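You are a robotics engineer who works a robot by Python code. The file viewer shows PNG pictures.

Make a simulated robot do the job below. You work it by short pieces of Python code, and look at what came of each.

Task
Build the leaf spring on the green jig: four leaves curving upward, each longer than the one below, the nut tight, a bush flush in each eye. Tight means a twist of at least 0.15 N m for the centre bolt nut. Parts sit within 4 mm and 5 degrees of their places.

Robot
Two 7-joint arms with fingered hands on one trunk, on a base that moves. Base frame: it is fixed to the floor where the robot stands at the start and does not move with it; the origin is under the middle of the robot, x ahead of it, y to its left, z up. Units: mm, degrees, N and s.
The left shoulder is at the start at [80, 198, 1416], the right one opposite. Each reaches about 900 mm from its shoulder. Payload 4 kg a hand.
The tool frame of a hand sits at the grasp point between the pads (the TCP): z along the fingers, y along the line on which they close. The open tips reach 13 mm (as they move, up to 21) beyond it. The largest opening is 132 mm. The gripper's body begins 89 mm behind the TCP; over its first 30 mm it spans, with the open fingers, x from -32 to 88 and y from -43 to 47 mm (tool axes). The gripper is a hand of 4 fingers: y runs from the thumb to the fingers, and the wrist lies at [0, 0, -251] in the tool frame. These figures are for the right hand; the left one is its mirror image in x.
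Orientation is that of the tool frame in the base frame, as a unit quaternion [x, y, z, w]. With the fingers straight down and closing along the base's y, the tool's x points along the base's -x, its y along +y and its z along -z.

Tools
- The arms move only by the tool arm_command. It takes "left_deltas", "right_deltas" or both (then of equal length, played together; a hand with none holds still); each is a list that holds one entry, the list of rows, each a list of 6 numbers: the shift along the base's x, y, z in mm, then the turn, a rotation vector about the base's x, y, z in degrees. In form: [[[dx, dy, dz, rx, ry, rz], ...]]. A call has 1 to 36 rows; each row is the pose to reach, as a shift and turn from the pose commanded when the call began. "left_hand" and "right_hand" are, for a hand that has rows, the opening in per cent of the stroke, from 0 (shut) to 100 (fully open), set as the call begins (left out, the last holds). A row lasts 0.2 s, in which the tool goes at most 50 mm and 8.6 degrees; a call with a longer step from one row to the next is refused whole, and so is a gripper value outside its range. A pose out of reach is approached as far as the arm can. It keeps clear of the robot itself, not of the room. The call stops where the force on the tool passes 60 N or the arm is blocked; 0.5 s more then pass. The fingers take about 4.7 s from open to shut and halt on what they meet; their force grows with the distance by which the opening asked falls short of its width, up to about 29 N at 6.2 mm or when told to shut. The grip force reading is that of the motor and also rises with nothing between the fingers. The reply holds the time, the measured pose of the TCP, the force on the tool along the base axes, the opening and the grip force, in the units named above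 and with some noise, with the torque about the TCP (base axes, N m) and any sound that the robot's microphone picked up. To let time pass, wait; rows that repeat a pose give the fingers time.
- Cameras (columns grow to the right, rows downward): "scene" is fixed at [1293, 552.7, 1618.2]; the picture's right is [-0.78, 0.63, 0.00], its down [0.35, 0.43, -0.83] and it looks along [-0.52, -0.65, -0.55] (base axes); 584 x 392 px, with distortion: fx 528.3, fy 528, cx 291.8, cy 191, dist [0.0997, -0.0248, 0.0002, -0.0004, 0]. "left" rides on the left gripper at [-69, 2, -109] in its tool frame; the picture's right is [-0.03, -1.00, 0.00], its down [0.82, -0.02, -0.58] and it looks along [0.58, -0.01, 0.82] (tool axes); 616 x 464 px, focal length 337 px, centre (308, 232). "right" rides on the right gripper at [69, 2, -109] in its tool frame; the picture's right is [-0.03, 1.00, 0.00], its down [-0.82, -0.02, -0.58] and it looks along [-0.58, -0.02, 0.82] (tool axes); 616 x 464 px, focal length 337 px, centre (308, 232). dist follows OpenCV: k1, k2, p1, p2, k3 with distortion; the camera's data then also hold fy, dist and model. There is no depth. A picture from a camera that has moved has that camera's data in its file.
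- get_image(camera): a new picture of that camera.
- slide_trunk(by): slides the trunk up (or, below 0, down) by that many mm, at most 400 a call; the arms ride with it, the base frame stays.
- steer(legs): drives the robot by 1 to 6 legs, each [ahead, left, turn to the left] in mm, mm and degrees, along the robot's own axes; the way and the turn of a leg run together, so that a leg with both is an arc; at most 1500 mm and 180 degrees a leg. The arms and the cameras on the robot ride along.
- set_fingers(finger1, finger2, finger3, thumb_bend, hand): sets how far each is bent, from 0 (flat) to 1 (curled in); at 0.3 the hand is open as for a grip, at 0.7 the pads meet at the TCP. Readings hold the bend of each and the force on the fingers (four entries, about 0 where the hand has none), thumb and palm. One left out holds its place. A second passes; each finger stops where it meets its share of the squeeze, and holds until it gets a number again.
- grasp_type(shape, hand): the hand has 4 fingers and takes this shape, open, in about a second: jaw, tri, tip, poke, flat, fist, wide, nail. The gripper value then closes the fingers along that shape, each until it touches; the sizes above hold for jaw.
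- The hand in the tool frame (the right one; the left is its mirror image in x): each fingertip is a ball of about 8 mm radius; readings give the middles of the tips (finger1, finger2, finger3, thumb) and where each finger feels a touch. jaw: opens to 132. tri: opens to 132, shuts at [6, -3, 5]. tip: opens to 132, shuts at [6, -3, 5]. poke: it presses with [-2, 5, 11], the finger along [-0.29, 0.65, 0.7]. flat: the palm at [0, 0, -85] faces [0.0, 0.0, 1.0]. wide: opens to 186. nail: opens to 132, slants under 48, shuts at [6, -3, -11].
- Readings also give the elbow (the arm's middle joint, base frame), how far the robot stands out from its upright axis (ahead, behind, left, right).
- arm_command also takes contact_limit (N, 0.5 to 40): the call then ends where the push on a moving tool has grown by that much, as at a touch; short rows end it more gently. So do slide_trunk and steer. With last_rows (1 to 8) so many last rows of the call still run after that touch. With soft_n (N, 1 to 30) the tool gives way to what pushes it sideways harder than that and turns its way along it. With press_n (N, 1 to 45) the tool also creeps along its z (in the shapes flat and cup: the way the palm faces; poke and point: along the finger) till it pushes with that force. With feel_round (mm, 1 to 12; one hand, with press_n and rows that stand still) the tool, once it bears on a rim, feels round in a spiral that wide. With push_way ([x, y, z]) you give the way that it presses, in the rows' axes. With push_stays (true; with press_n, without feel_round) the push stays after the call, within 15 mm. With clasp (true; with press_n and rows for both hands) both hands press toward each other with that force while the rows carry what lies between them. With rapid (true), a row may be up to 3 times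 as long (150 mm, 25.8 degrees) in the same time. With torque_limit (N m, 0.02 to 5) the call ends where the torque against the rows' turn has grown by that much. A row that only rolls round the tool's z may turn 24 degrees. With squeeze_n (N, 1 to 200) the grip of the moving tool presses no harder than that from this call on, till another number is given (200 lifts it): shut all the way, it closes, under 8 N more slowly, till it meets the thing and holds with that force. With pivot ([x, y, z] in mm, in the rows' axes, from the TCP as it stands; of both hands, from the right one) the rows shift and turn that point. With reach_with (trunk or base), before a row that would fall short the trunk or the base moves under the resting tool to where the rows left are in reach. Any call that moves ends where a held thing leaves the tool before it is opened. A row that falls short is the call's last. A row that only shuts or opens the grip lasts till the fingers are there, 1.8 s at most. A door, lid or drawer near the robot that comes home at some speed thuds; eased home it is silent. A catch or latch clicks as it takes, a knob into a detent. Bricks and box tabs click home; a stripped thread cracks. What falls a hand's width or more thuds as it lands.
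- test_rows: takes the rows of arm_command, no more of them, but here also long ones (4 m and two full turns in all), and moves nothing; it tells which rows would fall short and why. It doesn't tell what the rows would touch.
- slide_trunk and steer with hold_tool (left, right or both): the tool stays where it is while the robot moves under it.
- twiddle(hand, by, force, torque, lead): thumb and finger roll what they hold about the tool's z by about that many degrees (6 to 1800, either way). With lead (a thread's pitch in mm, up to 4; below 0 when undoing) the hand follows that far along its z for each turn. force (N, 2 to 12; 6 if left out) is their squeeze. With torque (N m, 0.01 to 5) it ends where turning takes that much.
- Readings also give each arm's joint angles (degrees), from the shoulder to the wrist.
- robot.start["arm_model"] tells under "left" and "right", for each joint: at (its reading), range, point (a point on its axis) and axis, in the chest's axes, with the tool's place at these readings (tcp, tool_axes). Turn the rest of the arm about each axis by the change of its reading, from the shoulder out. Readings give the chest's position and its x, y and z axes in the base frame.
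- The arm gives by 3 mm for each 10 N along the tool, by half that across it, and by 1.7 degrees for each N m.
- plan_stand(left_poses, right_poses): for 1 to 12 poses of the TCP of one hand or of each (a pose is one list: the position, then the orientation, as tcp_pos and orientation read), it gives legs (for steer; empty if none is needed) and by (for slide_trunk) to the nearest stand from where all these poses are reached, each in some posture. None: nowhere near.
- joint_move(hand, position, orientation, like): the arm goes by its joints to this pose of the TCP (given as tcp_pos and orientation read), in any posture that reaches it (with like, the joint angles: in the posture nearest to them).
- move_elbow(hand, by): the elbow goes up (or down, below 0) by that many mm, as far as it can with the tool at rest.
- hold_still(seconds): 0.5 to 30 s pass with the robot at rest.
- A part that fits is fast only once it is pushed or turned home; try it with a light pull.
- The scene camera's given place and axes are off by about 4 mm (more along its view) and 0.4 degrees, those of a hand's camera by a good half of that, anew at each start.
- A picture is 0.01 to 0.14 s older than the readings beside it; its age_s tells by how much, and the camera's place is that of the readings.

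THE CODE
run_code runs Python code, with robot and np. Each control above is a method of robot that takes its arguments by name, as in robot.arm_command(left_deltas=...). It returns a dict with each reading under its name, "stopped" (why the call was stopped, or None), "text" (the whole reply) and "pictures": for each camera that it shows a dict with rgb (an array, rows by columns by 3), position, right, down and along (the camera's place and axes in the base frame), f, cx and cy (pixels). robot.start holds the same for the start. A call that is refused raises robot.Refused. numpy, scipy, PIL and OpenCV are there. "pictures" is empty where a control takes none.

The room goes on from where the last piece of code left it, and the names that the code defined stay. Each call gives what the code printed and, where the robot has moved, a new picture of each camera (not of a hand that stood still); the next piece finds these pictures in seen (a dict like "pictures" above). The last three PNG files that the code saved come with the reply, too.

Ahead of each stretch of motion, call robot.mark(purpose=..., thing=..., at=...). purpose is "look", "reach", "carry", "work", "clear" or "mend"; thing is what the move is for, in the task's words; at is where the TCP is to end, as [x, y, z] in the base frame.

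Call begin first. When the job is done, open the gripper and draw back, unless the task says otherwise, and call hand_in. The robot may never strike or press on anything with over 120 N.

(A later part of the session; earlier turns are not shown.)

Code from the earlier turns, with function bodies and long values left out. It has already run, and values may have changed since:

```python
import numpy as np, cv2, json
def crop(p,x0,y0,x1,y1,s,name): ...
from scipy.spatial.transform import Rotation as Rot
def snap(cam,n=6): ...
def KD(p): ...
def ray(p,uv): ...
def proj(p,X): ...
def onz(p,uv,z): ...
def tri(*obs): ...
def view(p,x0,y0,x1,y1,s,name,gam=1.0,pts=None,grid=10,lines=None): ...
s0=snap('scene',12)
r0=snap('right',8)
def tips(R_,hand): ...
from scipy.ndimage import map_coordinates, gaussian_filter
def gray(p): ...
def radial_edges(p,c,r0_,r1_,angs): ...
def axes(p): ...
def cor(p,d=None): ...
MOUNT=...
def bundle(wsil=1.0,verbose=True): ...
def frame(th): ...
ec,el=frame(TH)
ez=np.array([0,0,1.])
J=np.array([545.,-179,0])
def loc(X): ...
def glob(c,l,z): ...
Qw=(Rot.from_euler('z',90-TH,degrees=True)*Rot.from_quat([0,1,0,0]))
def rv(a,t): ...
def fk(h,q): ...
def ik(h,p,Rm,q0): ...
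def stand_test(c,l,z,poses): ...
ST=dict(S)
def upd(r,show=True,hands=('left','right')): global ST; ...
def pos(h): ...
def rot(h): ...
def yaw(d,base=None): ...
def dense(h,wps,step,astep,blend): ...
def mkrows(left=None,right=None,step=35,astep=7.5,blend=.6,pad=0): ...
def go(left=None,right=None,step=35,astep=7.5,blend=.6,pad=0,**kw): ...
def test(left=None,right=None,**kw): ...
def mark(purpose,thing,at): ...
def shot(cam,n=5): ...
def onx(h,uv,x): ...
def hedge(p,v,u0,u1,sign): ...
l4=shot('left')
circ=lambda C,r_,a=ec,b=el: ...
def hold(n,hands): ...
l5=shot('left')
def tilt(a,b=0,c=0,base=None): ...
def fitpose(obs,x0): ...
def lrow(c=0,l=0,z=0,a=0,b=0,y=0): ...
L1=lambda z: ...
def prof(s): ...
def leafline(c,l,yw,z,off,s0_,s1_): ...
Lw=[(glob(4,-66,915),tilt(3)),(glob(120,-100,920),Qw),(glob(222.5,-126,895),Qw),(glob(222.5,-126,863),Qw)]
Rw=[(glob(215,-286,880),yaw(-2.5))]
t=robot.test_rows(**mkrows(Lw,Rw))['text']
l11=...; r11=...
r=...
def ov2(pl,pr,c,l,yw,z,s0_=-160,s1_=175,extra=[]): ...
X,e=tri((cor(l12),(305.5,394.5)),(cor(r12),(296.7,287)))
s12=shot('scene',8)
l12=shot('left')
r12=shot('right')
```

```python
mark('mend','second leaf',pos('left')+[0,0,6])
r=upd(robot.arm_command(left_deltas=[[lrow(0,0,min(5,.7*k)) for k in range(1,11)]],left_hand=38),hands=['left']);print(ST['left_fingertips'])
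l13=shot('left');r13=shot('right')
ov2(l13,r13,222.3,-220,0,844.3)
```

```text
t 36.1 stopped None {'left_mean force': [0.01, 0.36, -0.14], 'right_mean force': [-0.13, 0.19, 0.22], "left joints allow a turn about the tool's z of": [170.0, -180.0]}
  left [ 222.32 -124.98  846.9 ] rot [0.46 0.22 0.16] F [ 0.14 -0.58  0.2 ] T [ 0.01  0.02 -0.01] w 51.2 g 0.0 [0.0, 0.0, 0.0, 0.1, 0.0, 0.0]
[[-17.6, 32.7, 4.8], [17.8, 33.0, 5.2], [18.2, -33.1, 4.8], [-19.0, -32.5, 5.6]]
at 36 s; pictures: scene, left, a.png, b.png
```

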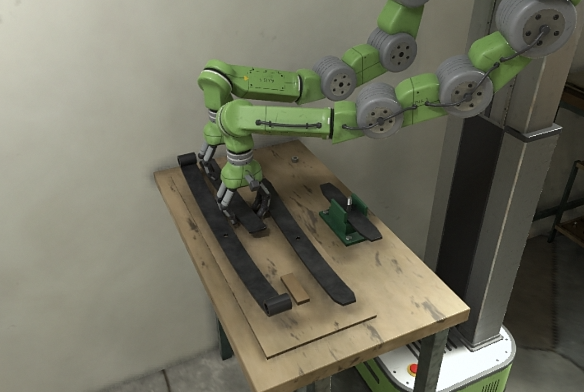

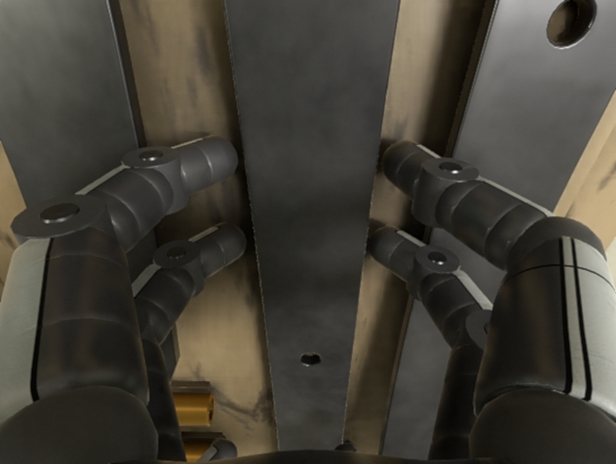

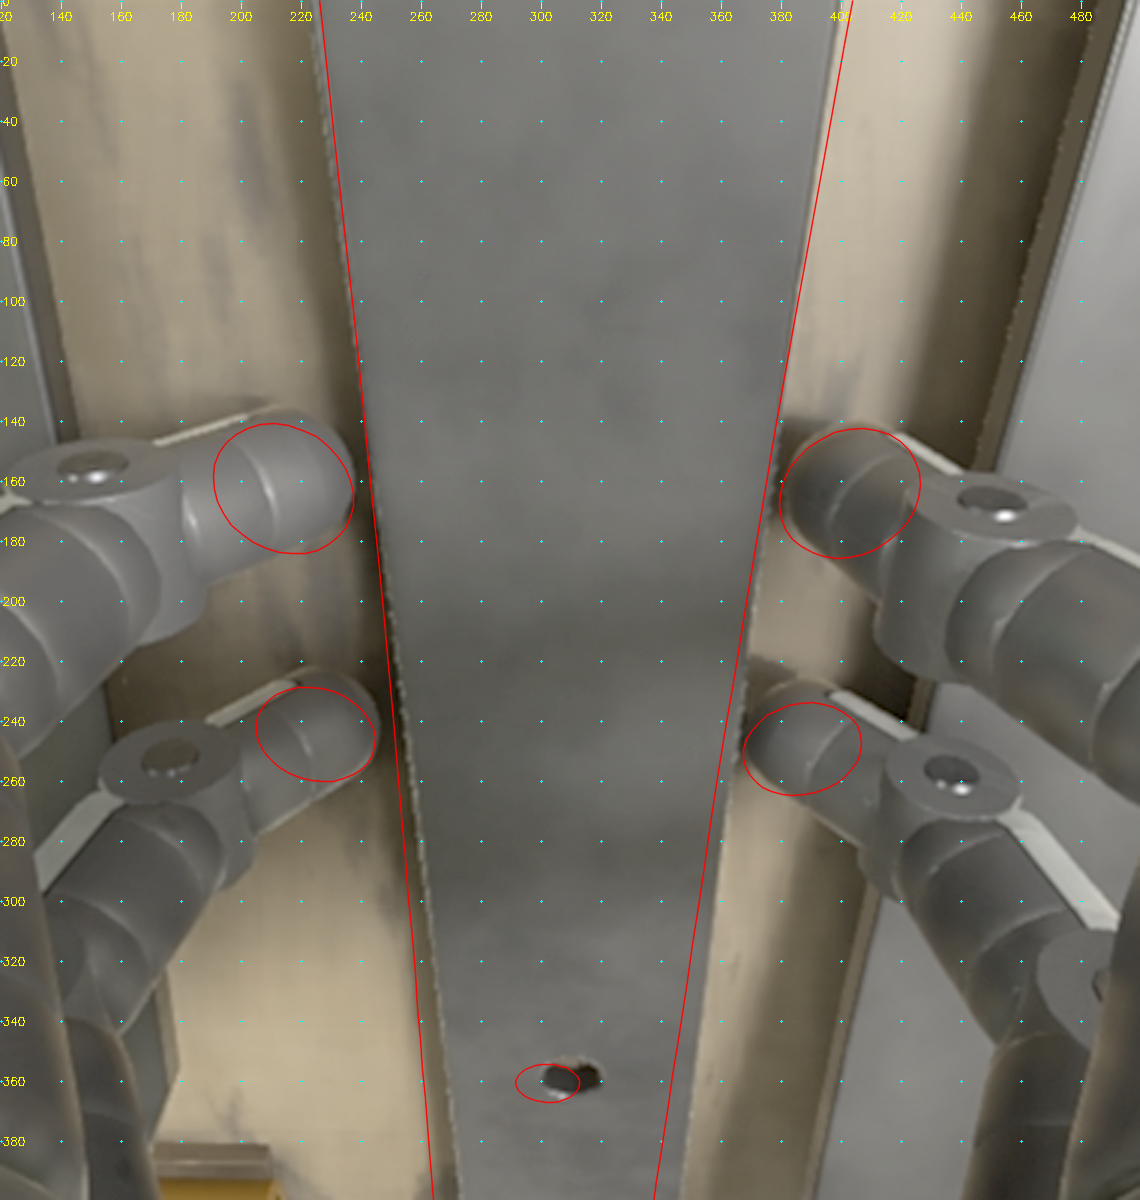

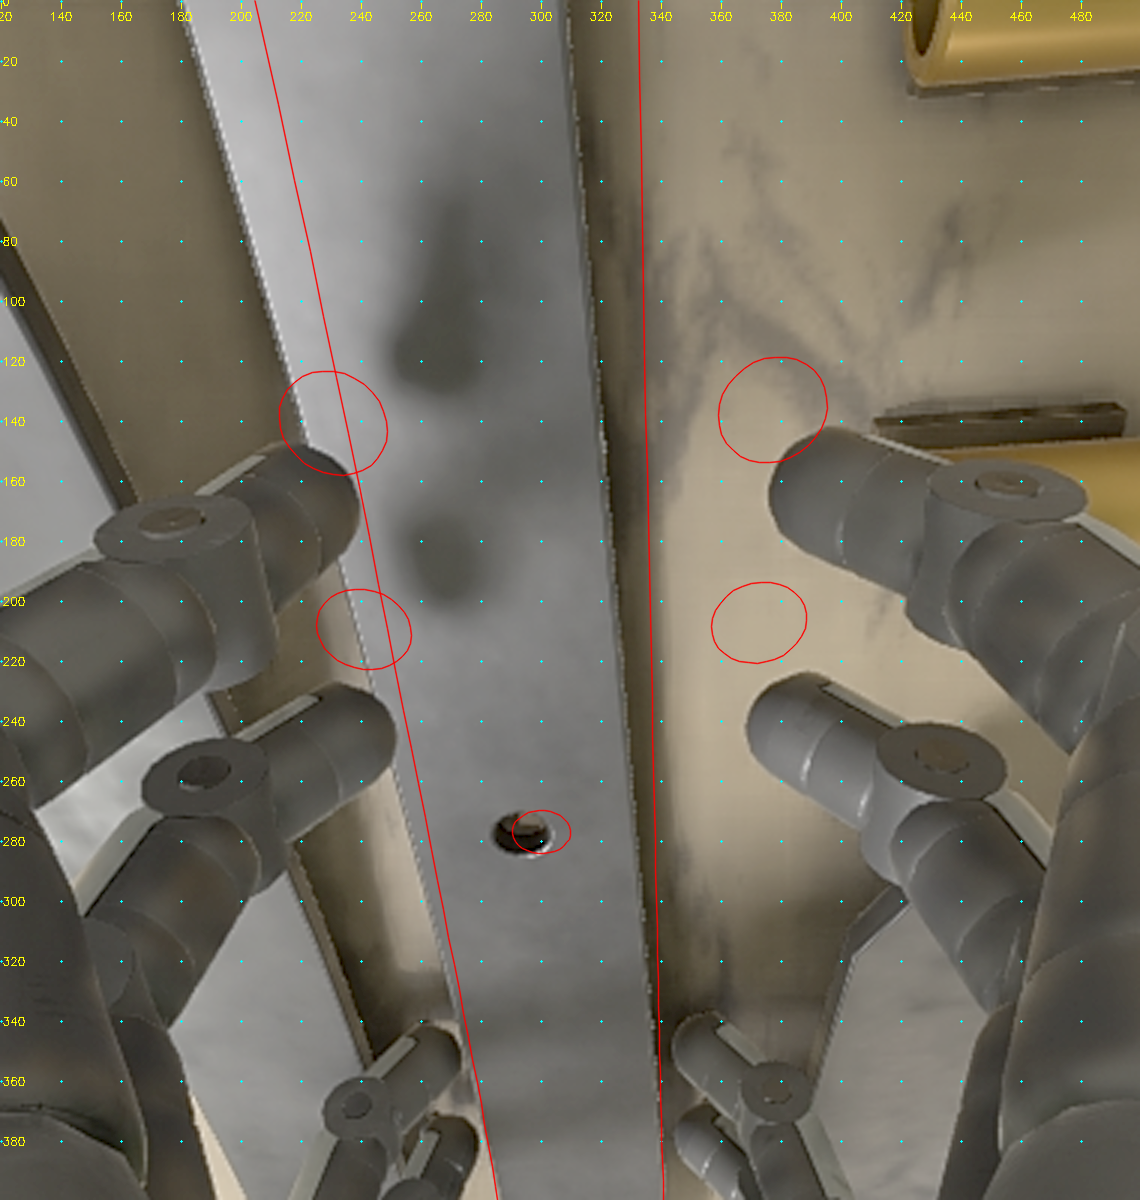

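```python
X,e=tri((cor(l13),(310.5,358.7)),(cor(r13),(294,277.7)));print('hole',loc(X),e)
print(loc(tips(ST,'left')))
def camtcp(p):
    m=MOUNT[p['cam']];Rm=axes(p)@axes(m).T;return p['position']-Rm@m['position'],Rm
for p in (l4,l5,l11,l13,r11,r13): print(loc(camtcp(p)[0]),loc(p['st'][p['cam']+'_tcp_pos']))
def ballring(p,C,r_=8):
    d=C-p['position'];d/=np.linalg.norm(d);a=np.cross(d,ez+ec*.1);a/=np.linalg.norm(a);return circ(C,r_,a,np.cross(d,a))
tp,Rm=camtcp(l13);T=tp+np.array([[-18,33,5],[18,33,5],[18,-33,5],[-18,-33,5]])@Rm.T
LL=[leafline(226.3,-218.7,-1.8,z,o,-160,175) for o in(-22.2,22.2) for z in(844.3,)]
view(cor(r13),220,260,410,430,7,'a.png',.5,lines=[ballring(cor(r13),t) for t in T]+LL)
view(cor(l13),170,120,450,380,5,'b.png',.5,lines=[ballring(cor(l13),t) for t in T]+LL)
view(cor(r0),220,365,460,430,6,'c.png',.5,lines=[leafline(146.7,21,0,z,-22.2,-220,220) for z in(844.3,838.3)])
```

```text
hole [ 226.39 -218.97  843.61] [array([-0.8, -0.1]), array([-0.7,  0.1])]
[[ 189.55 -107.44  842.37]
 [ 189.35 -142.83  841.68]
 [ 255.45 -143.05  841.83]
 [ 254.74 -105.84  841.33]]
[214.71  91.34 861.23] [214.71  90.32 860.7 ]
[214.84  91.   844.5 ] [215.28  90.97 844.6 ]
[ 222.49 -123.48  863.35] [ 222.62 -124.09  862.8 ]
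[ 222.68 -125.37  846.78] [ 222.32 -124.98  846.9 ]
[ 213.11 -284.18  878.44] [ 213.06 -285.5   880.  ]
[ 213.31 -284.31  878.35] [ 214.5  -284.64  879.3 ]
at 36 s; pictures: a.png, b.png, c.png
```

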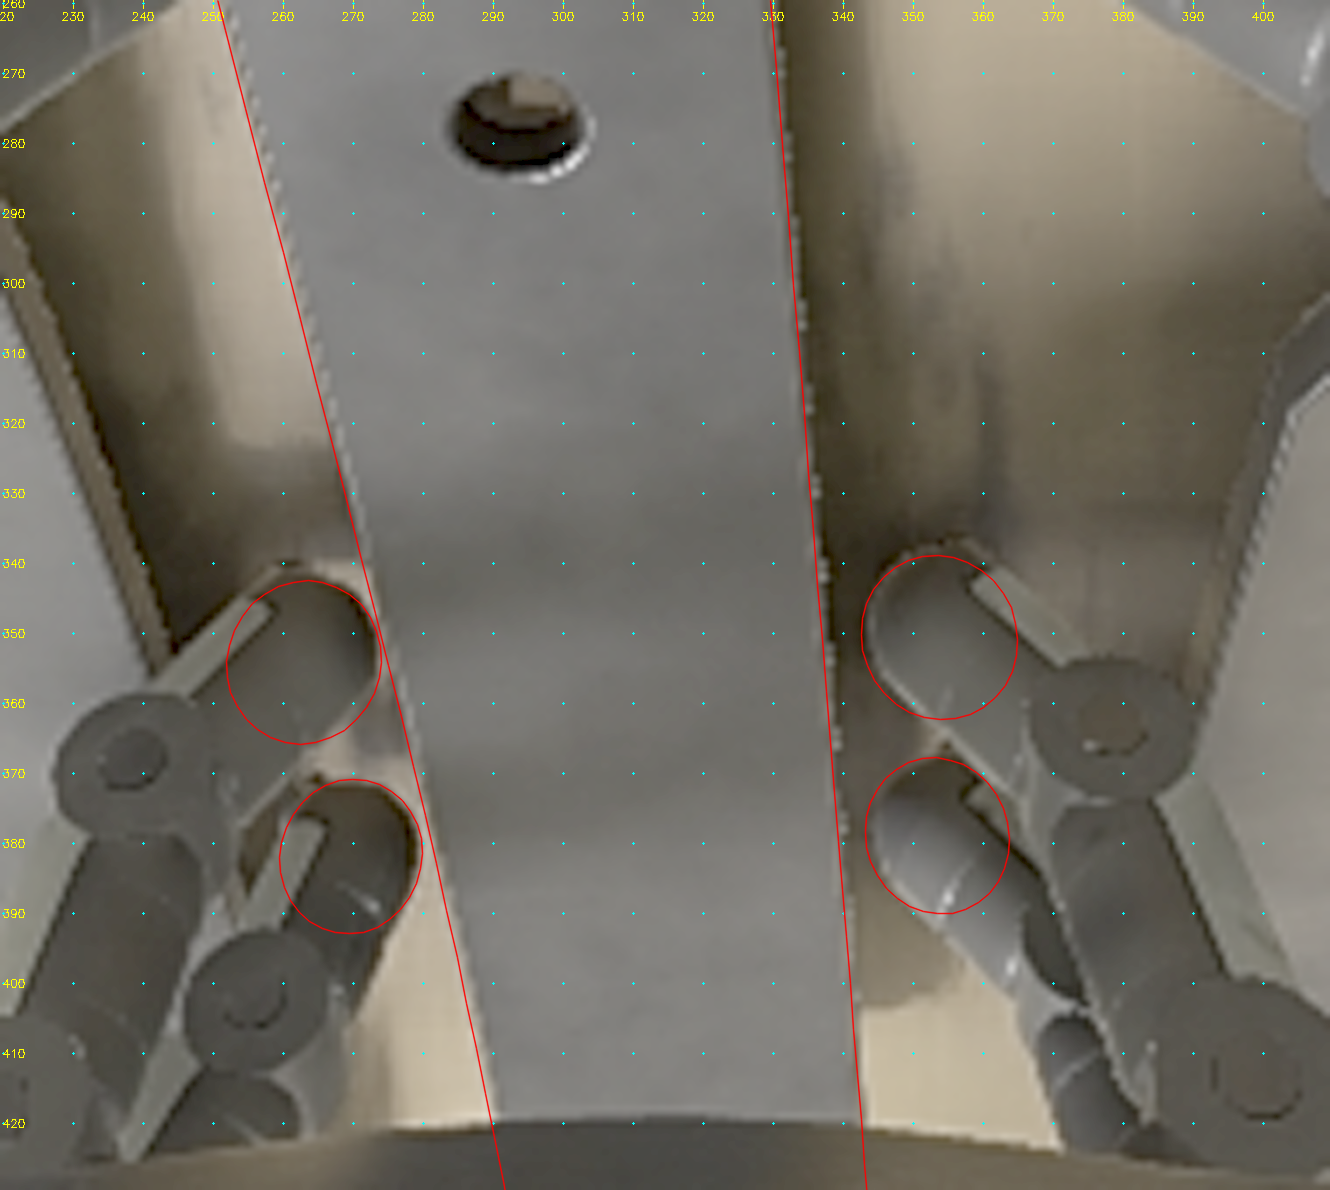

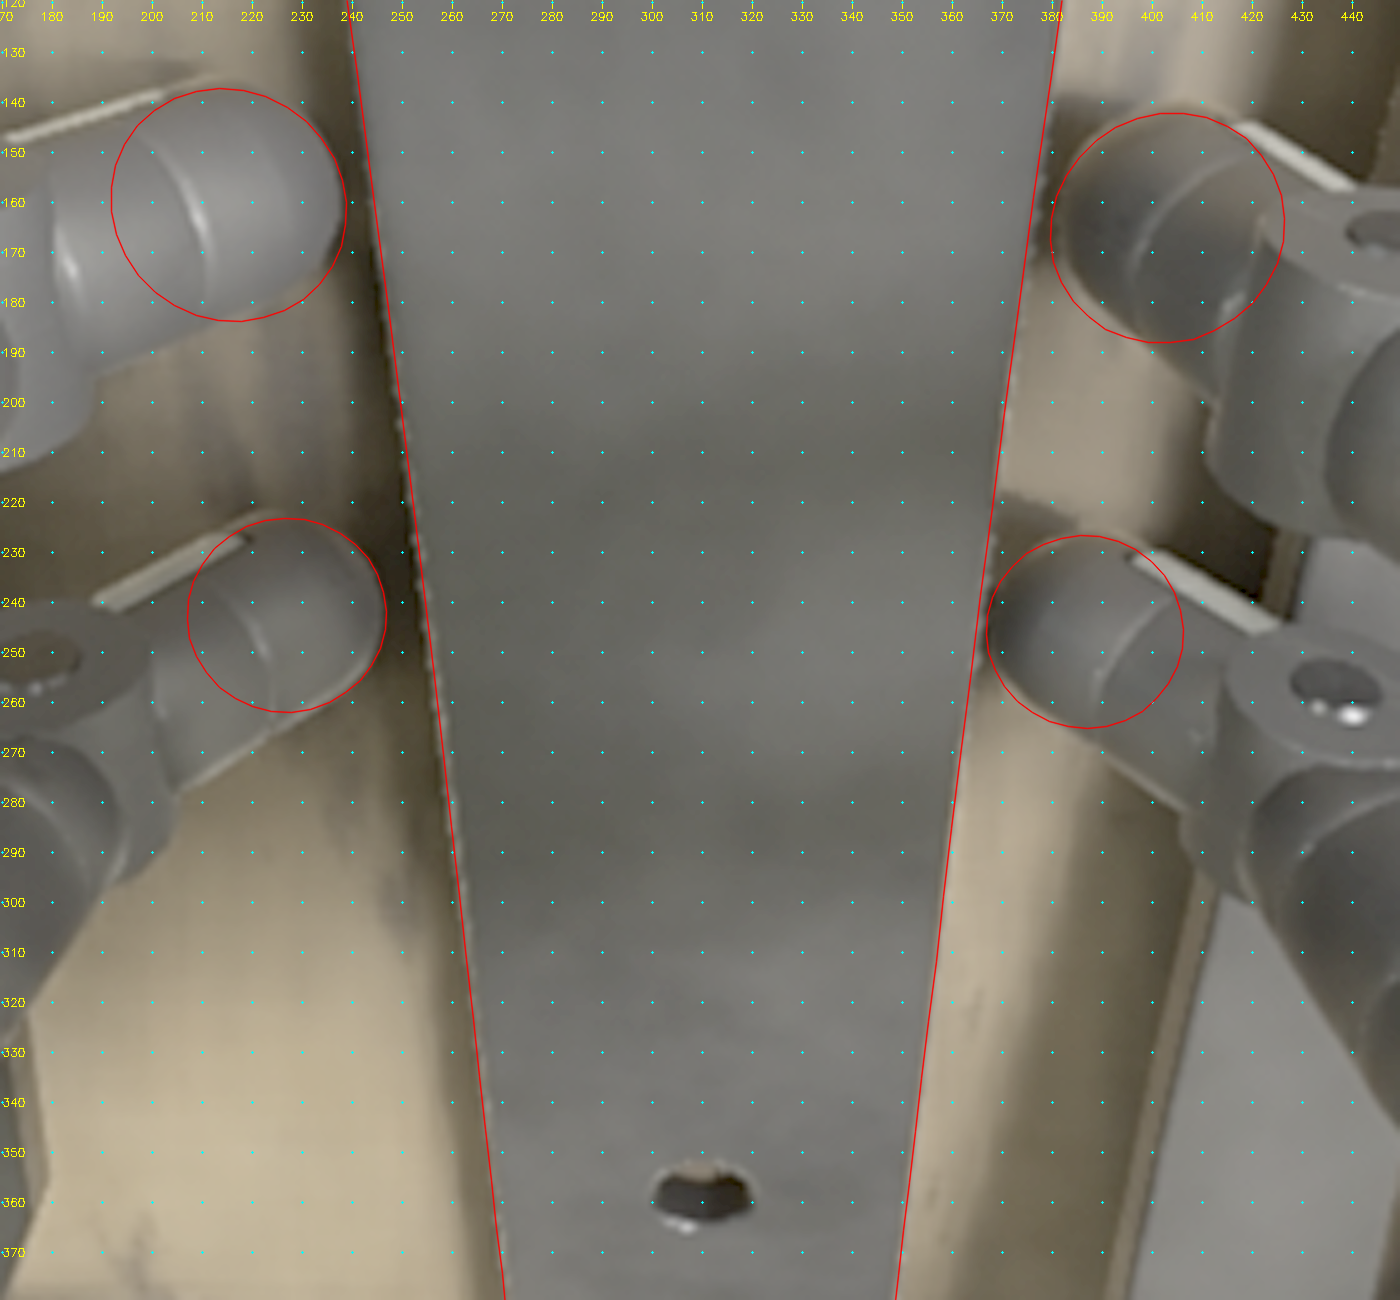

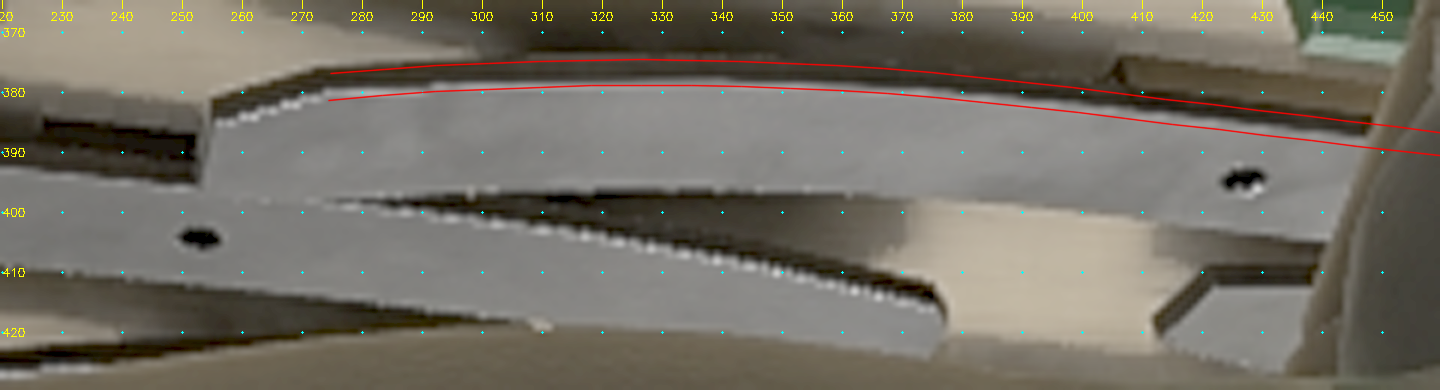

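```python
def onc(p,uv,c):
    o,d=ray(p,uv);return o+d*(c-(o-J)@ec)/(d@ec)
def vedge(p,u,v0,v1,sign=1):
    g=gaussian_filter(np.minimum(gray(p),85),(.4,2));vs=np.arange(v0,v1,.05);pr=map_coordinates(g,[vs,np.full(len(vs),u)],order=3);return vs[np.argmax(sign*np.gradient(pr))]
p=cor(r0)
print('leaf2',[loc(onc(p,(u,vedge(p,u,v-2.5,v+2.5)),200.3))[1:].round(1).tolist() for u,v in [(182,389.3),(200,390.5),(220,392),(235,393.5),(248,395.3),(295,400.5),(305,402),(315,403.7),(325,405.3),(335,407.3),(345,409.3),(355,411.3),(368,414)]])
print('leaf3',[loc(onc(p,(u,vedge(p,u,v-2.5,v+2.5)),124.7))[1:].round(1).tolist() for u,v in [(277,379.5),(295,378.5),(315,378),(335,378),(350,378.3),(365,379),(380,380),(395,381),(410,382.5),(425,384),(440,386)]])
print(loc(onc(p,(253,404.3),222.3)),loc(onc(p,(427,395),146.7)))
# scene view: outer top edges
p=cor(s0)
def edge_prof(p,c,l0_,ss,sign):
    im=p['rgb'].astype(float);g=gaussian_filter(im[...,0],.5);out=[]
    for s in ss:
        zs=np.arange(-6,6,.1)+844+prof(s)
        pr=np.mean([map_coordinates(g,proj(p,[glob(c,l0_+s+k,z) for z in zs]).T[::-1],order=3) for k in range(-6,7,2)],0)
        out.append((s,round(zs[np.argmax(sign*np.gradient(pr))],1)))
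    return [(a,float(b)) for a,b in out]
print('L2',edge_prof(p,200.1,-216,range(-160,161,20),1))
print('L3',edge_prof(p,124.5,21,range(-200,201,20),1))
print('L4',edge_prof(p,270.4,-61.6,range(-200,241,20),1))
```

```text
leaf2 [[-317.1, 843.8], [-293.0, 842.6], [-265.6, 842.2], [-244.8, 841.8], [-226.5, 842.1], [-158.9, 841.9], [-144.2, 842.0], [-129.5, 842.2], [-114.6, 843.3], [-99.7, 844.5], [-84.8, 845.7], [-69.9, 847.3], [-50.4, 849.7]]
leaf3 [[-195.7, 858.7], [-172.8, 854.6], [-146.6, 851.3], [-119.6, 847.3], [-99.0, 845.6], [-78.0, 844.3], [-56.8, 843.2], [-35.3, 842.2], [-13.7, 842.3], [8.2, 841.8], [30.3, 841.8]]
[ 222.3  -216.83  842.47] [146.7   20.34 842.99]
L2 [(-160, 849.2), (-140, 846.7), (-120, 844.5), (-100, 845.4), (-80, 844.2), (-60, 844.6), (-40, 841.1), (-20, 842.9), (0, 842.0), (20, 844.5), (40, 843.6), (60, 842.8), (80, 844.6), (100, 845.8), (120, 845.6), (140, 848.5), (160, 851.4)]
L3 [(-200, 855.0), (-180, 853.5), (-160, 851.1), (-140, 848.1), (-120, 844.9), (-100, 844.6), (-80, 843.8), (-60, 843.5), (-40, 842.8), (-20, 842.9), (0, 843.5), (20, 843.2), (40, 843.2), (60, 843.7), (80, 844.3), (100, 845.5), (120, 847.0), (140, 848.9), (160, 851.5), (180, 854.3), (200, 858.0)]
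L4 [(-200, 855.3), (-180, 852.5), (-160, 846.6), (-140, 846.8), (-120, 842.2), (-100, 842.3), (-80, 844.7), (-60, 842.4), (-40, 840.6), (-20, 843.1), (0, 841.5), (20, 843.0), (40, 840.5), (60, 842.3), (80, 844.0), (100, 844.6), (120, 846.0), (140, 849.1), (160, 850.9), (180, 853.7), (200, 858.1), (220, 861.2), (240, 867.8)]
at 36 s; pictures: none, as the robot has not moved
```

```python
mark('mend','second leaf',pos('left'))
r=upd(robot.arm_command(left_deltas=[[lrow(.5,0,0,2.2,-.2,0)]*4],left_hand=30),hands=['left']);print(ST['left_fingertips'])
l14=shot('left');r14=shot('right')
ov2(l14,r14,223,-219,0,844.3)
```

```text
t 37.4 stopped None {'left_mean force': [0.7, -0.28, -0.03], 'left_touch': [[-18.3, 22.3, 4.1], [18.6, 22.3, 3.9], [19.5, -22.9, 5.9], [-19.2, -22.1, 4.0]], 'right_mean force': [-0.48, -0.04, 0.13], "left joints allow a turn about the tool's z of": [170.0, -180.0]}
  left [ 223.5  -125.21  846.8 ] rot [ 2.54 -0.11  0.33] F [ 1.28 -0.21  0.1 ] T [ 0.   -0.01  0.06] w 42.2 g 13.1 [12.1, 11.3, 12.9, 0.1, 11.4, 0.0]
[[-17.6, 28.3, 4.0], [17.8, 27.1, 3.7], [18.3, -27.5, 5.2], [-19.2, -27.0, 3.6]]
at 37 s; pictures: scene, left, a.png, b.png
```

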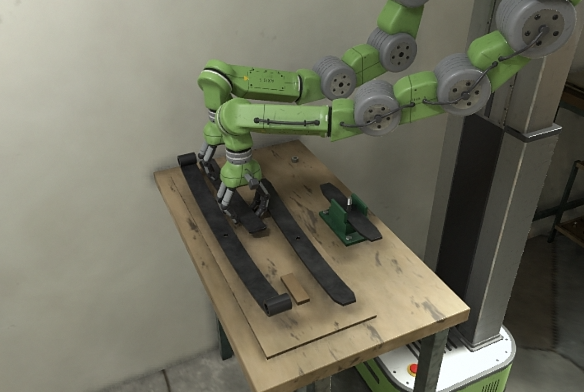

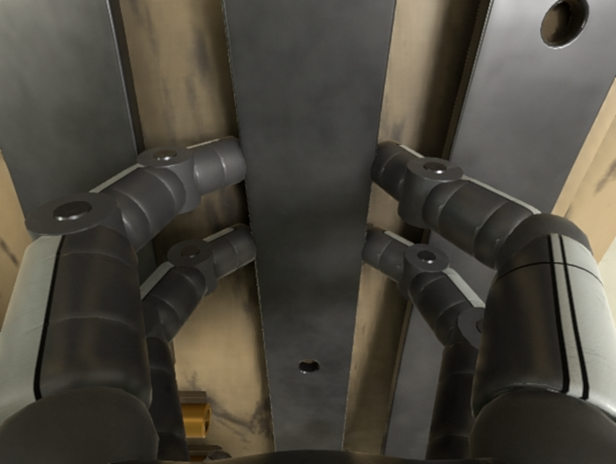

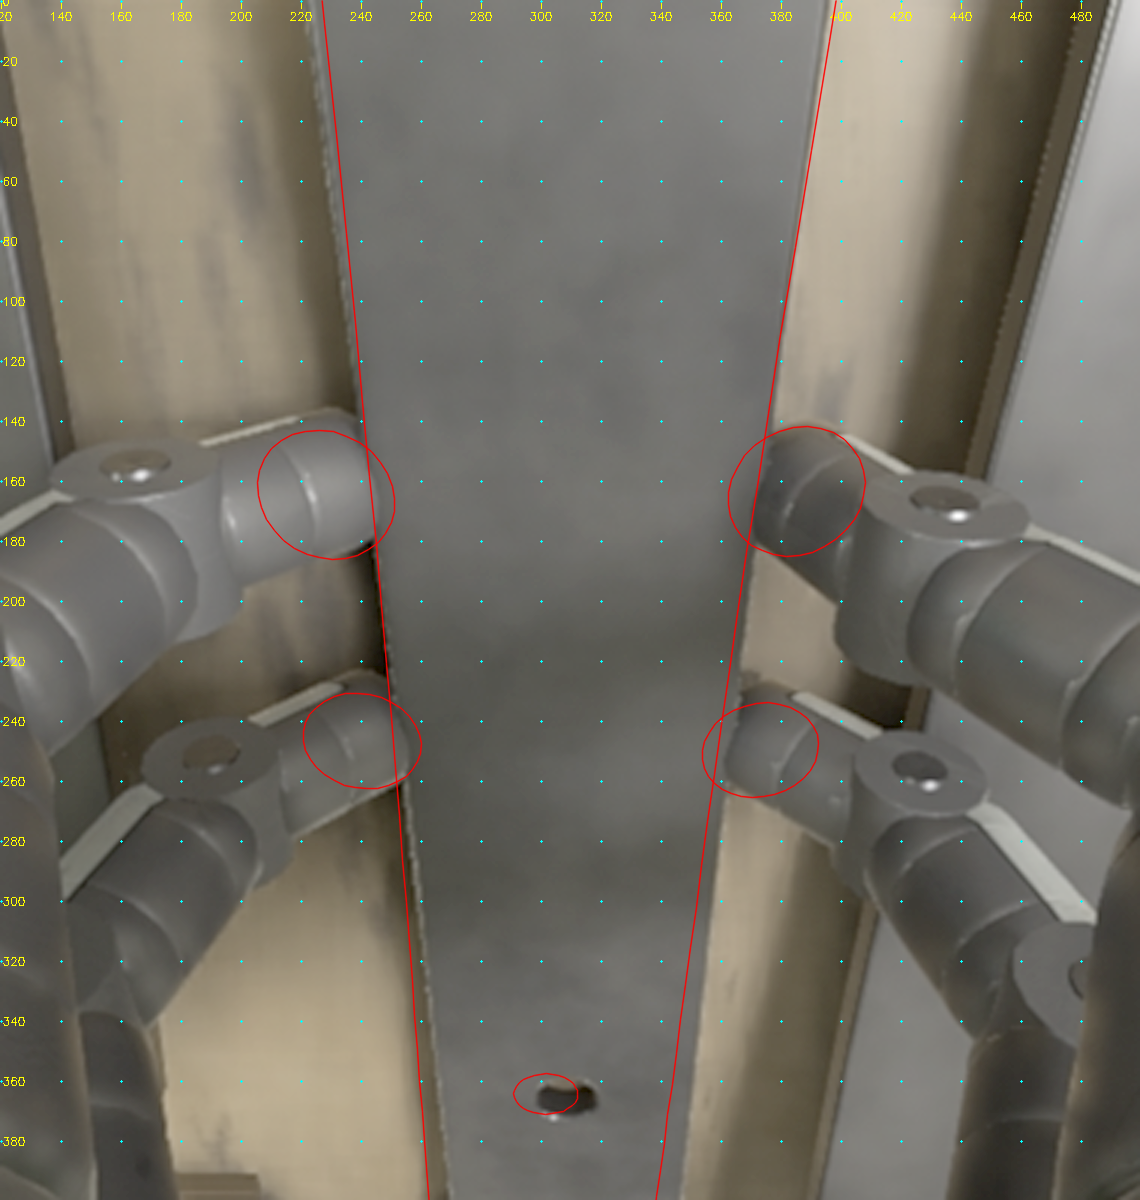

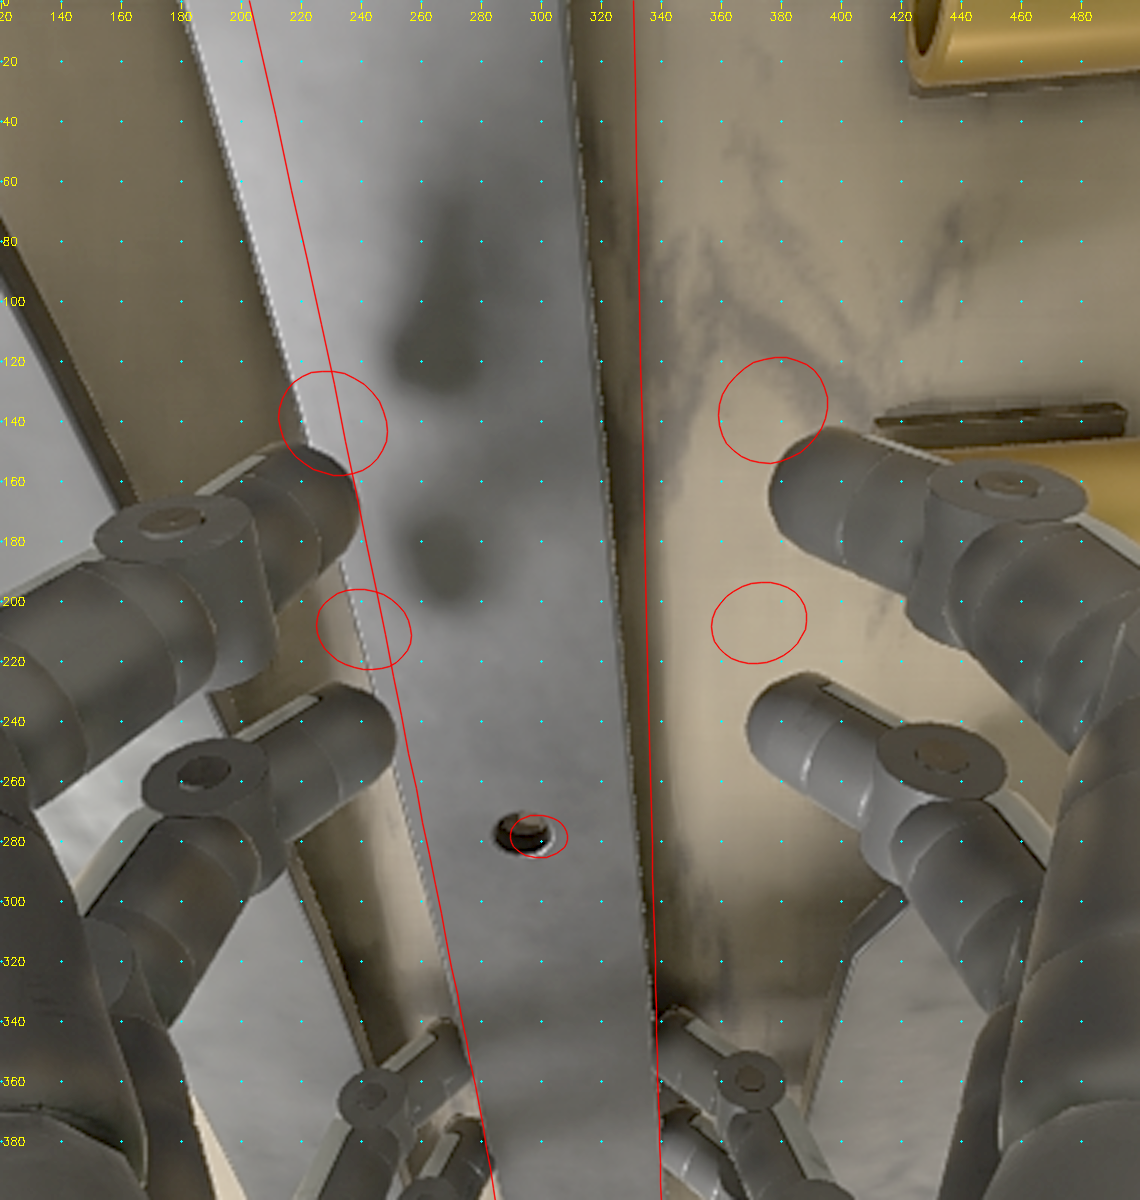

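```python
mark('carry','second leaf',pos('left'))
r=upd(robot.arm_command(left_deltas=[[lrow(c=-a*.25,y=-a) for a in(1,2.4,3.8,5,5.8)]]),hands=['left']);print(ST['left_fingertips'])
l15=shot('left');r15=shot('right')
ov2(l15,r15,217,-219,3,844.3)
```

```text
t 38.9 stopped None {'left_touch': [[-18.8, 23.2, 4.9], [17.9, 21.0, 5.3], [18.9, -24.2, 5.5], [-17.6, -22.0, 4.6]], "left joints allow a turn about the tool's z of": [160.0, -180.0]}
  left [ 222.5  -125.76  848.4 ] rot [ 2.61 -0.02 -5.4 ] F [ 1.5   1.49 -0.1 ] T [ 0.03 -0.09  0.25] w 41.7 g 10.1 [7.8, 6.6, 9.3, 0.1, 7.3, 0.0]
[[-18.3, 28.6, 4.9], [17.7, 26.7, 5.4], [17.9, -29.3, 5.7], [-19.4, -28.5, 5.0]]
at 39 s; pictures: scene, left, a.png, b.png
```

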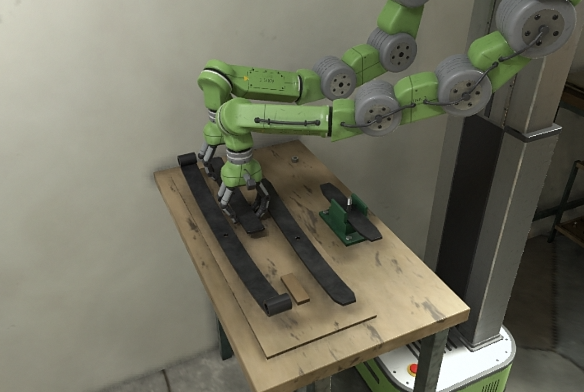

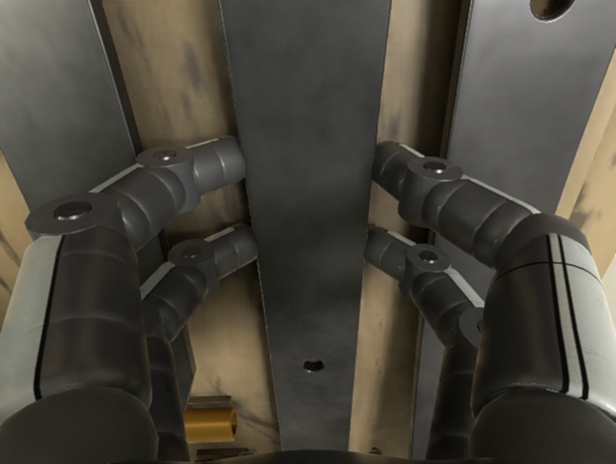

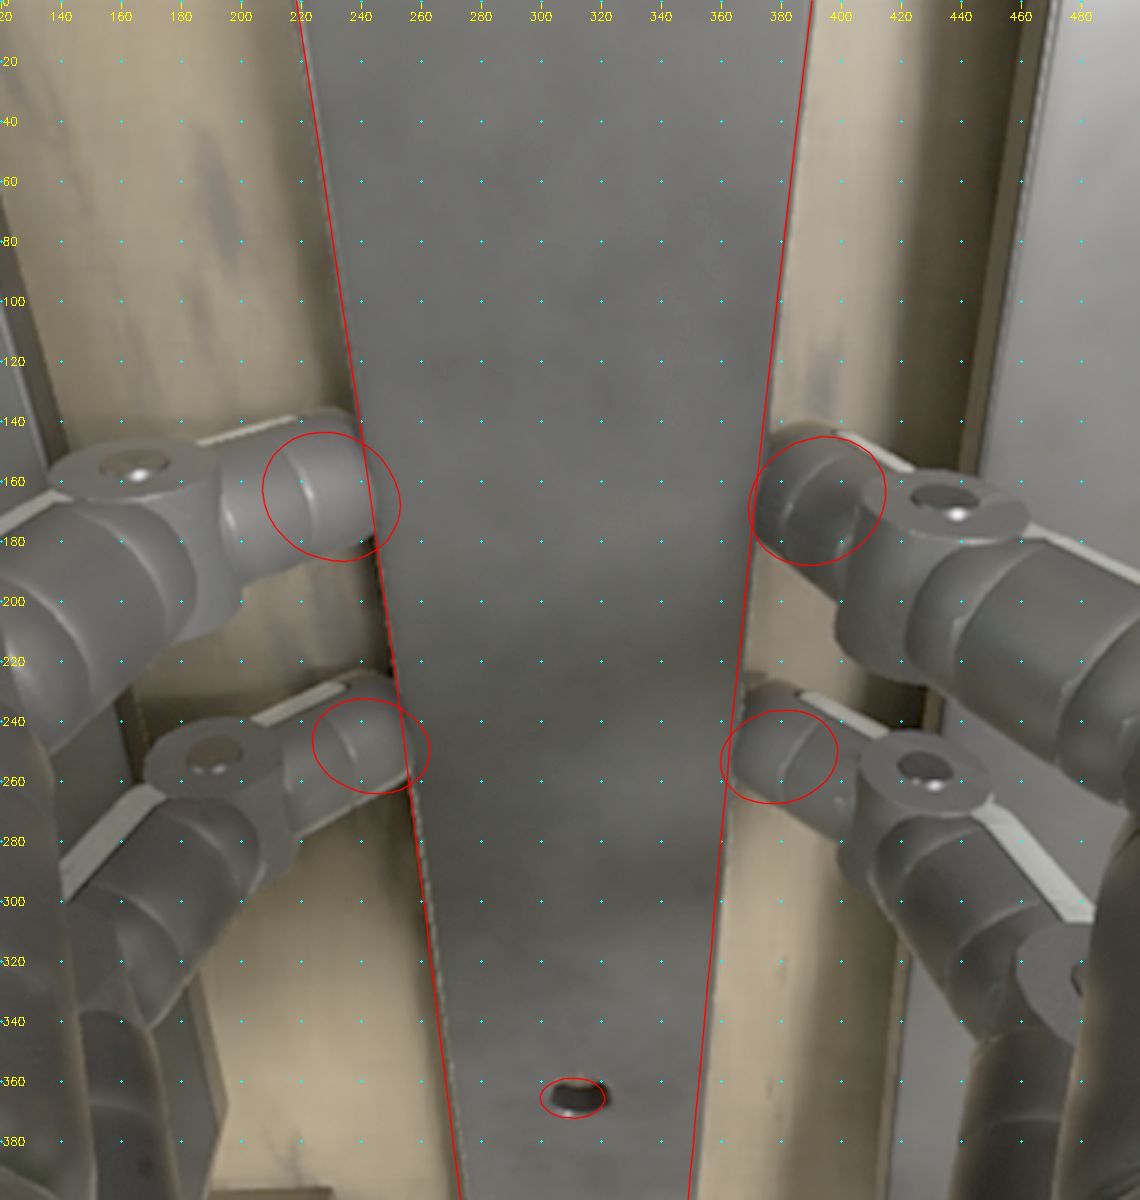

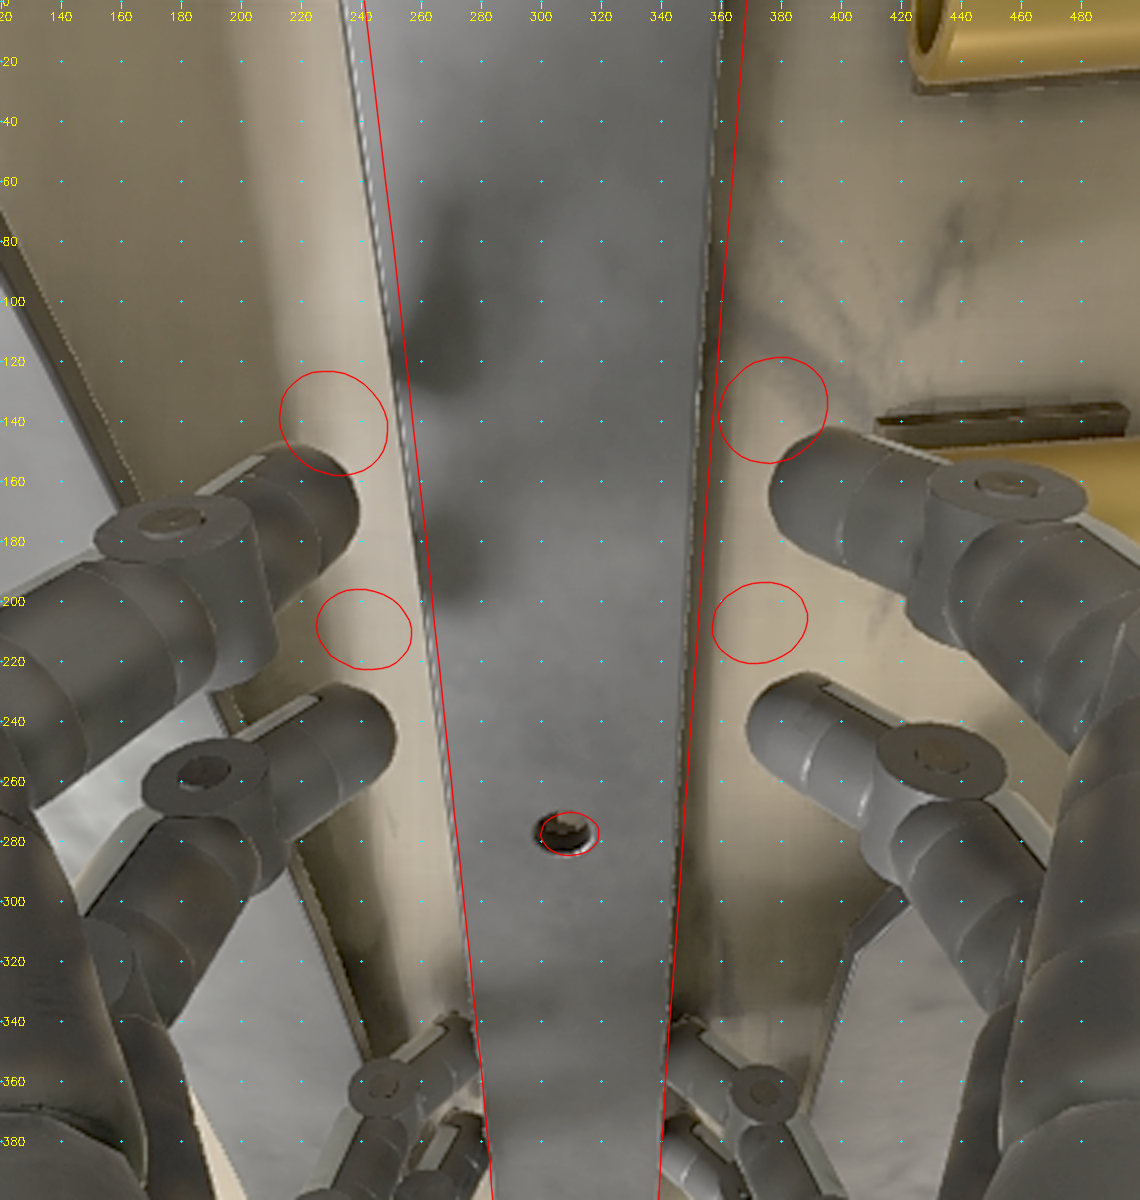

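```python
def sync(*ps):
    for p in ps:
        t,Rm=camtcp(p);ST[p['cam']+'_tcp_pos']=t;ST[p['cam']+'_orientation']=Rot.from_matrix(Rm).as_quat()
        print('sync',p['cam'],loc(t),np.stack([ec,el,ez])@(Rot.from_matrix(Rm)*Qw.inv()).as_rotvec(degrees=True))
sync(l15,r15)
mark('reach','second leaf',glob(213.6,-294,845.9))
Rq=yaw(-2.5,tilt(-1.3))
r=go(right=[(glob(213.6,-294,864),Rq),(glob(213.6,-294,845.9),Rq)],step=7,contact_limit=6)
r16=shot('right');l16=shot('left');sync(l16,r16)
ov2(l16,r16,218.3,-219,2.5,843.9)
```

```text
sync left [ 222.09 -123.84  847.9 ] [ 2.49  0.07 -5.31]
sync right [ 213.55 -284.16  878.24] [-0.06 -0.12 -2.39]
t 40.8 stopped None {'left_touch': [[-19.1, 23.6, 4.7], [17.7, 21.1, 3.2], [19.1, -23.8, 5.9], [-18.3, -21.7, 3.5]], "right joints allow a turn about the tool's z of": [220.0, -130.0]}
  right [ 214.   -295.04  848.5 ] rot [-1.18  0.35 -2.29] F [0.03 0.32 0.6 ] T [-0.01 -0.02  0.  ] w 51.4 g 0.1 [0.0, 0.1, 0.0, 0.0, 0.1, 0.1]
sync left [ 221.94 -123.89  847.71] [ 2.49  0.08 -5.26]
sync right [ 212.85 -294.03  847.02] [-1.24  0.21 -2.39]
at 41 s; pictures: scene, right, a.png, b.png
```

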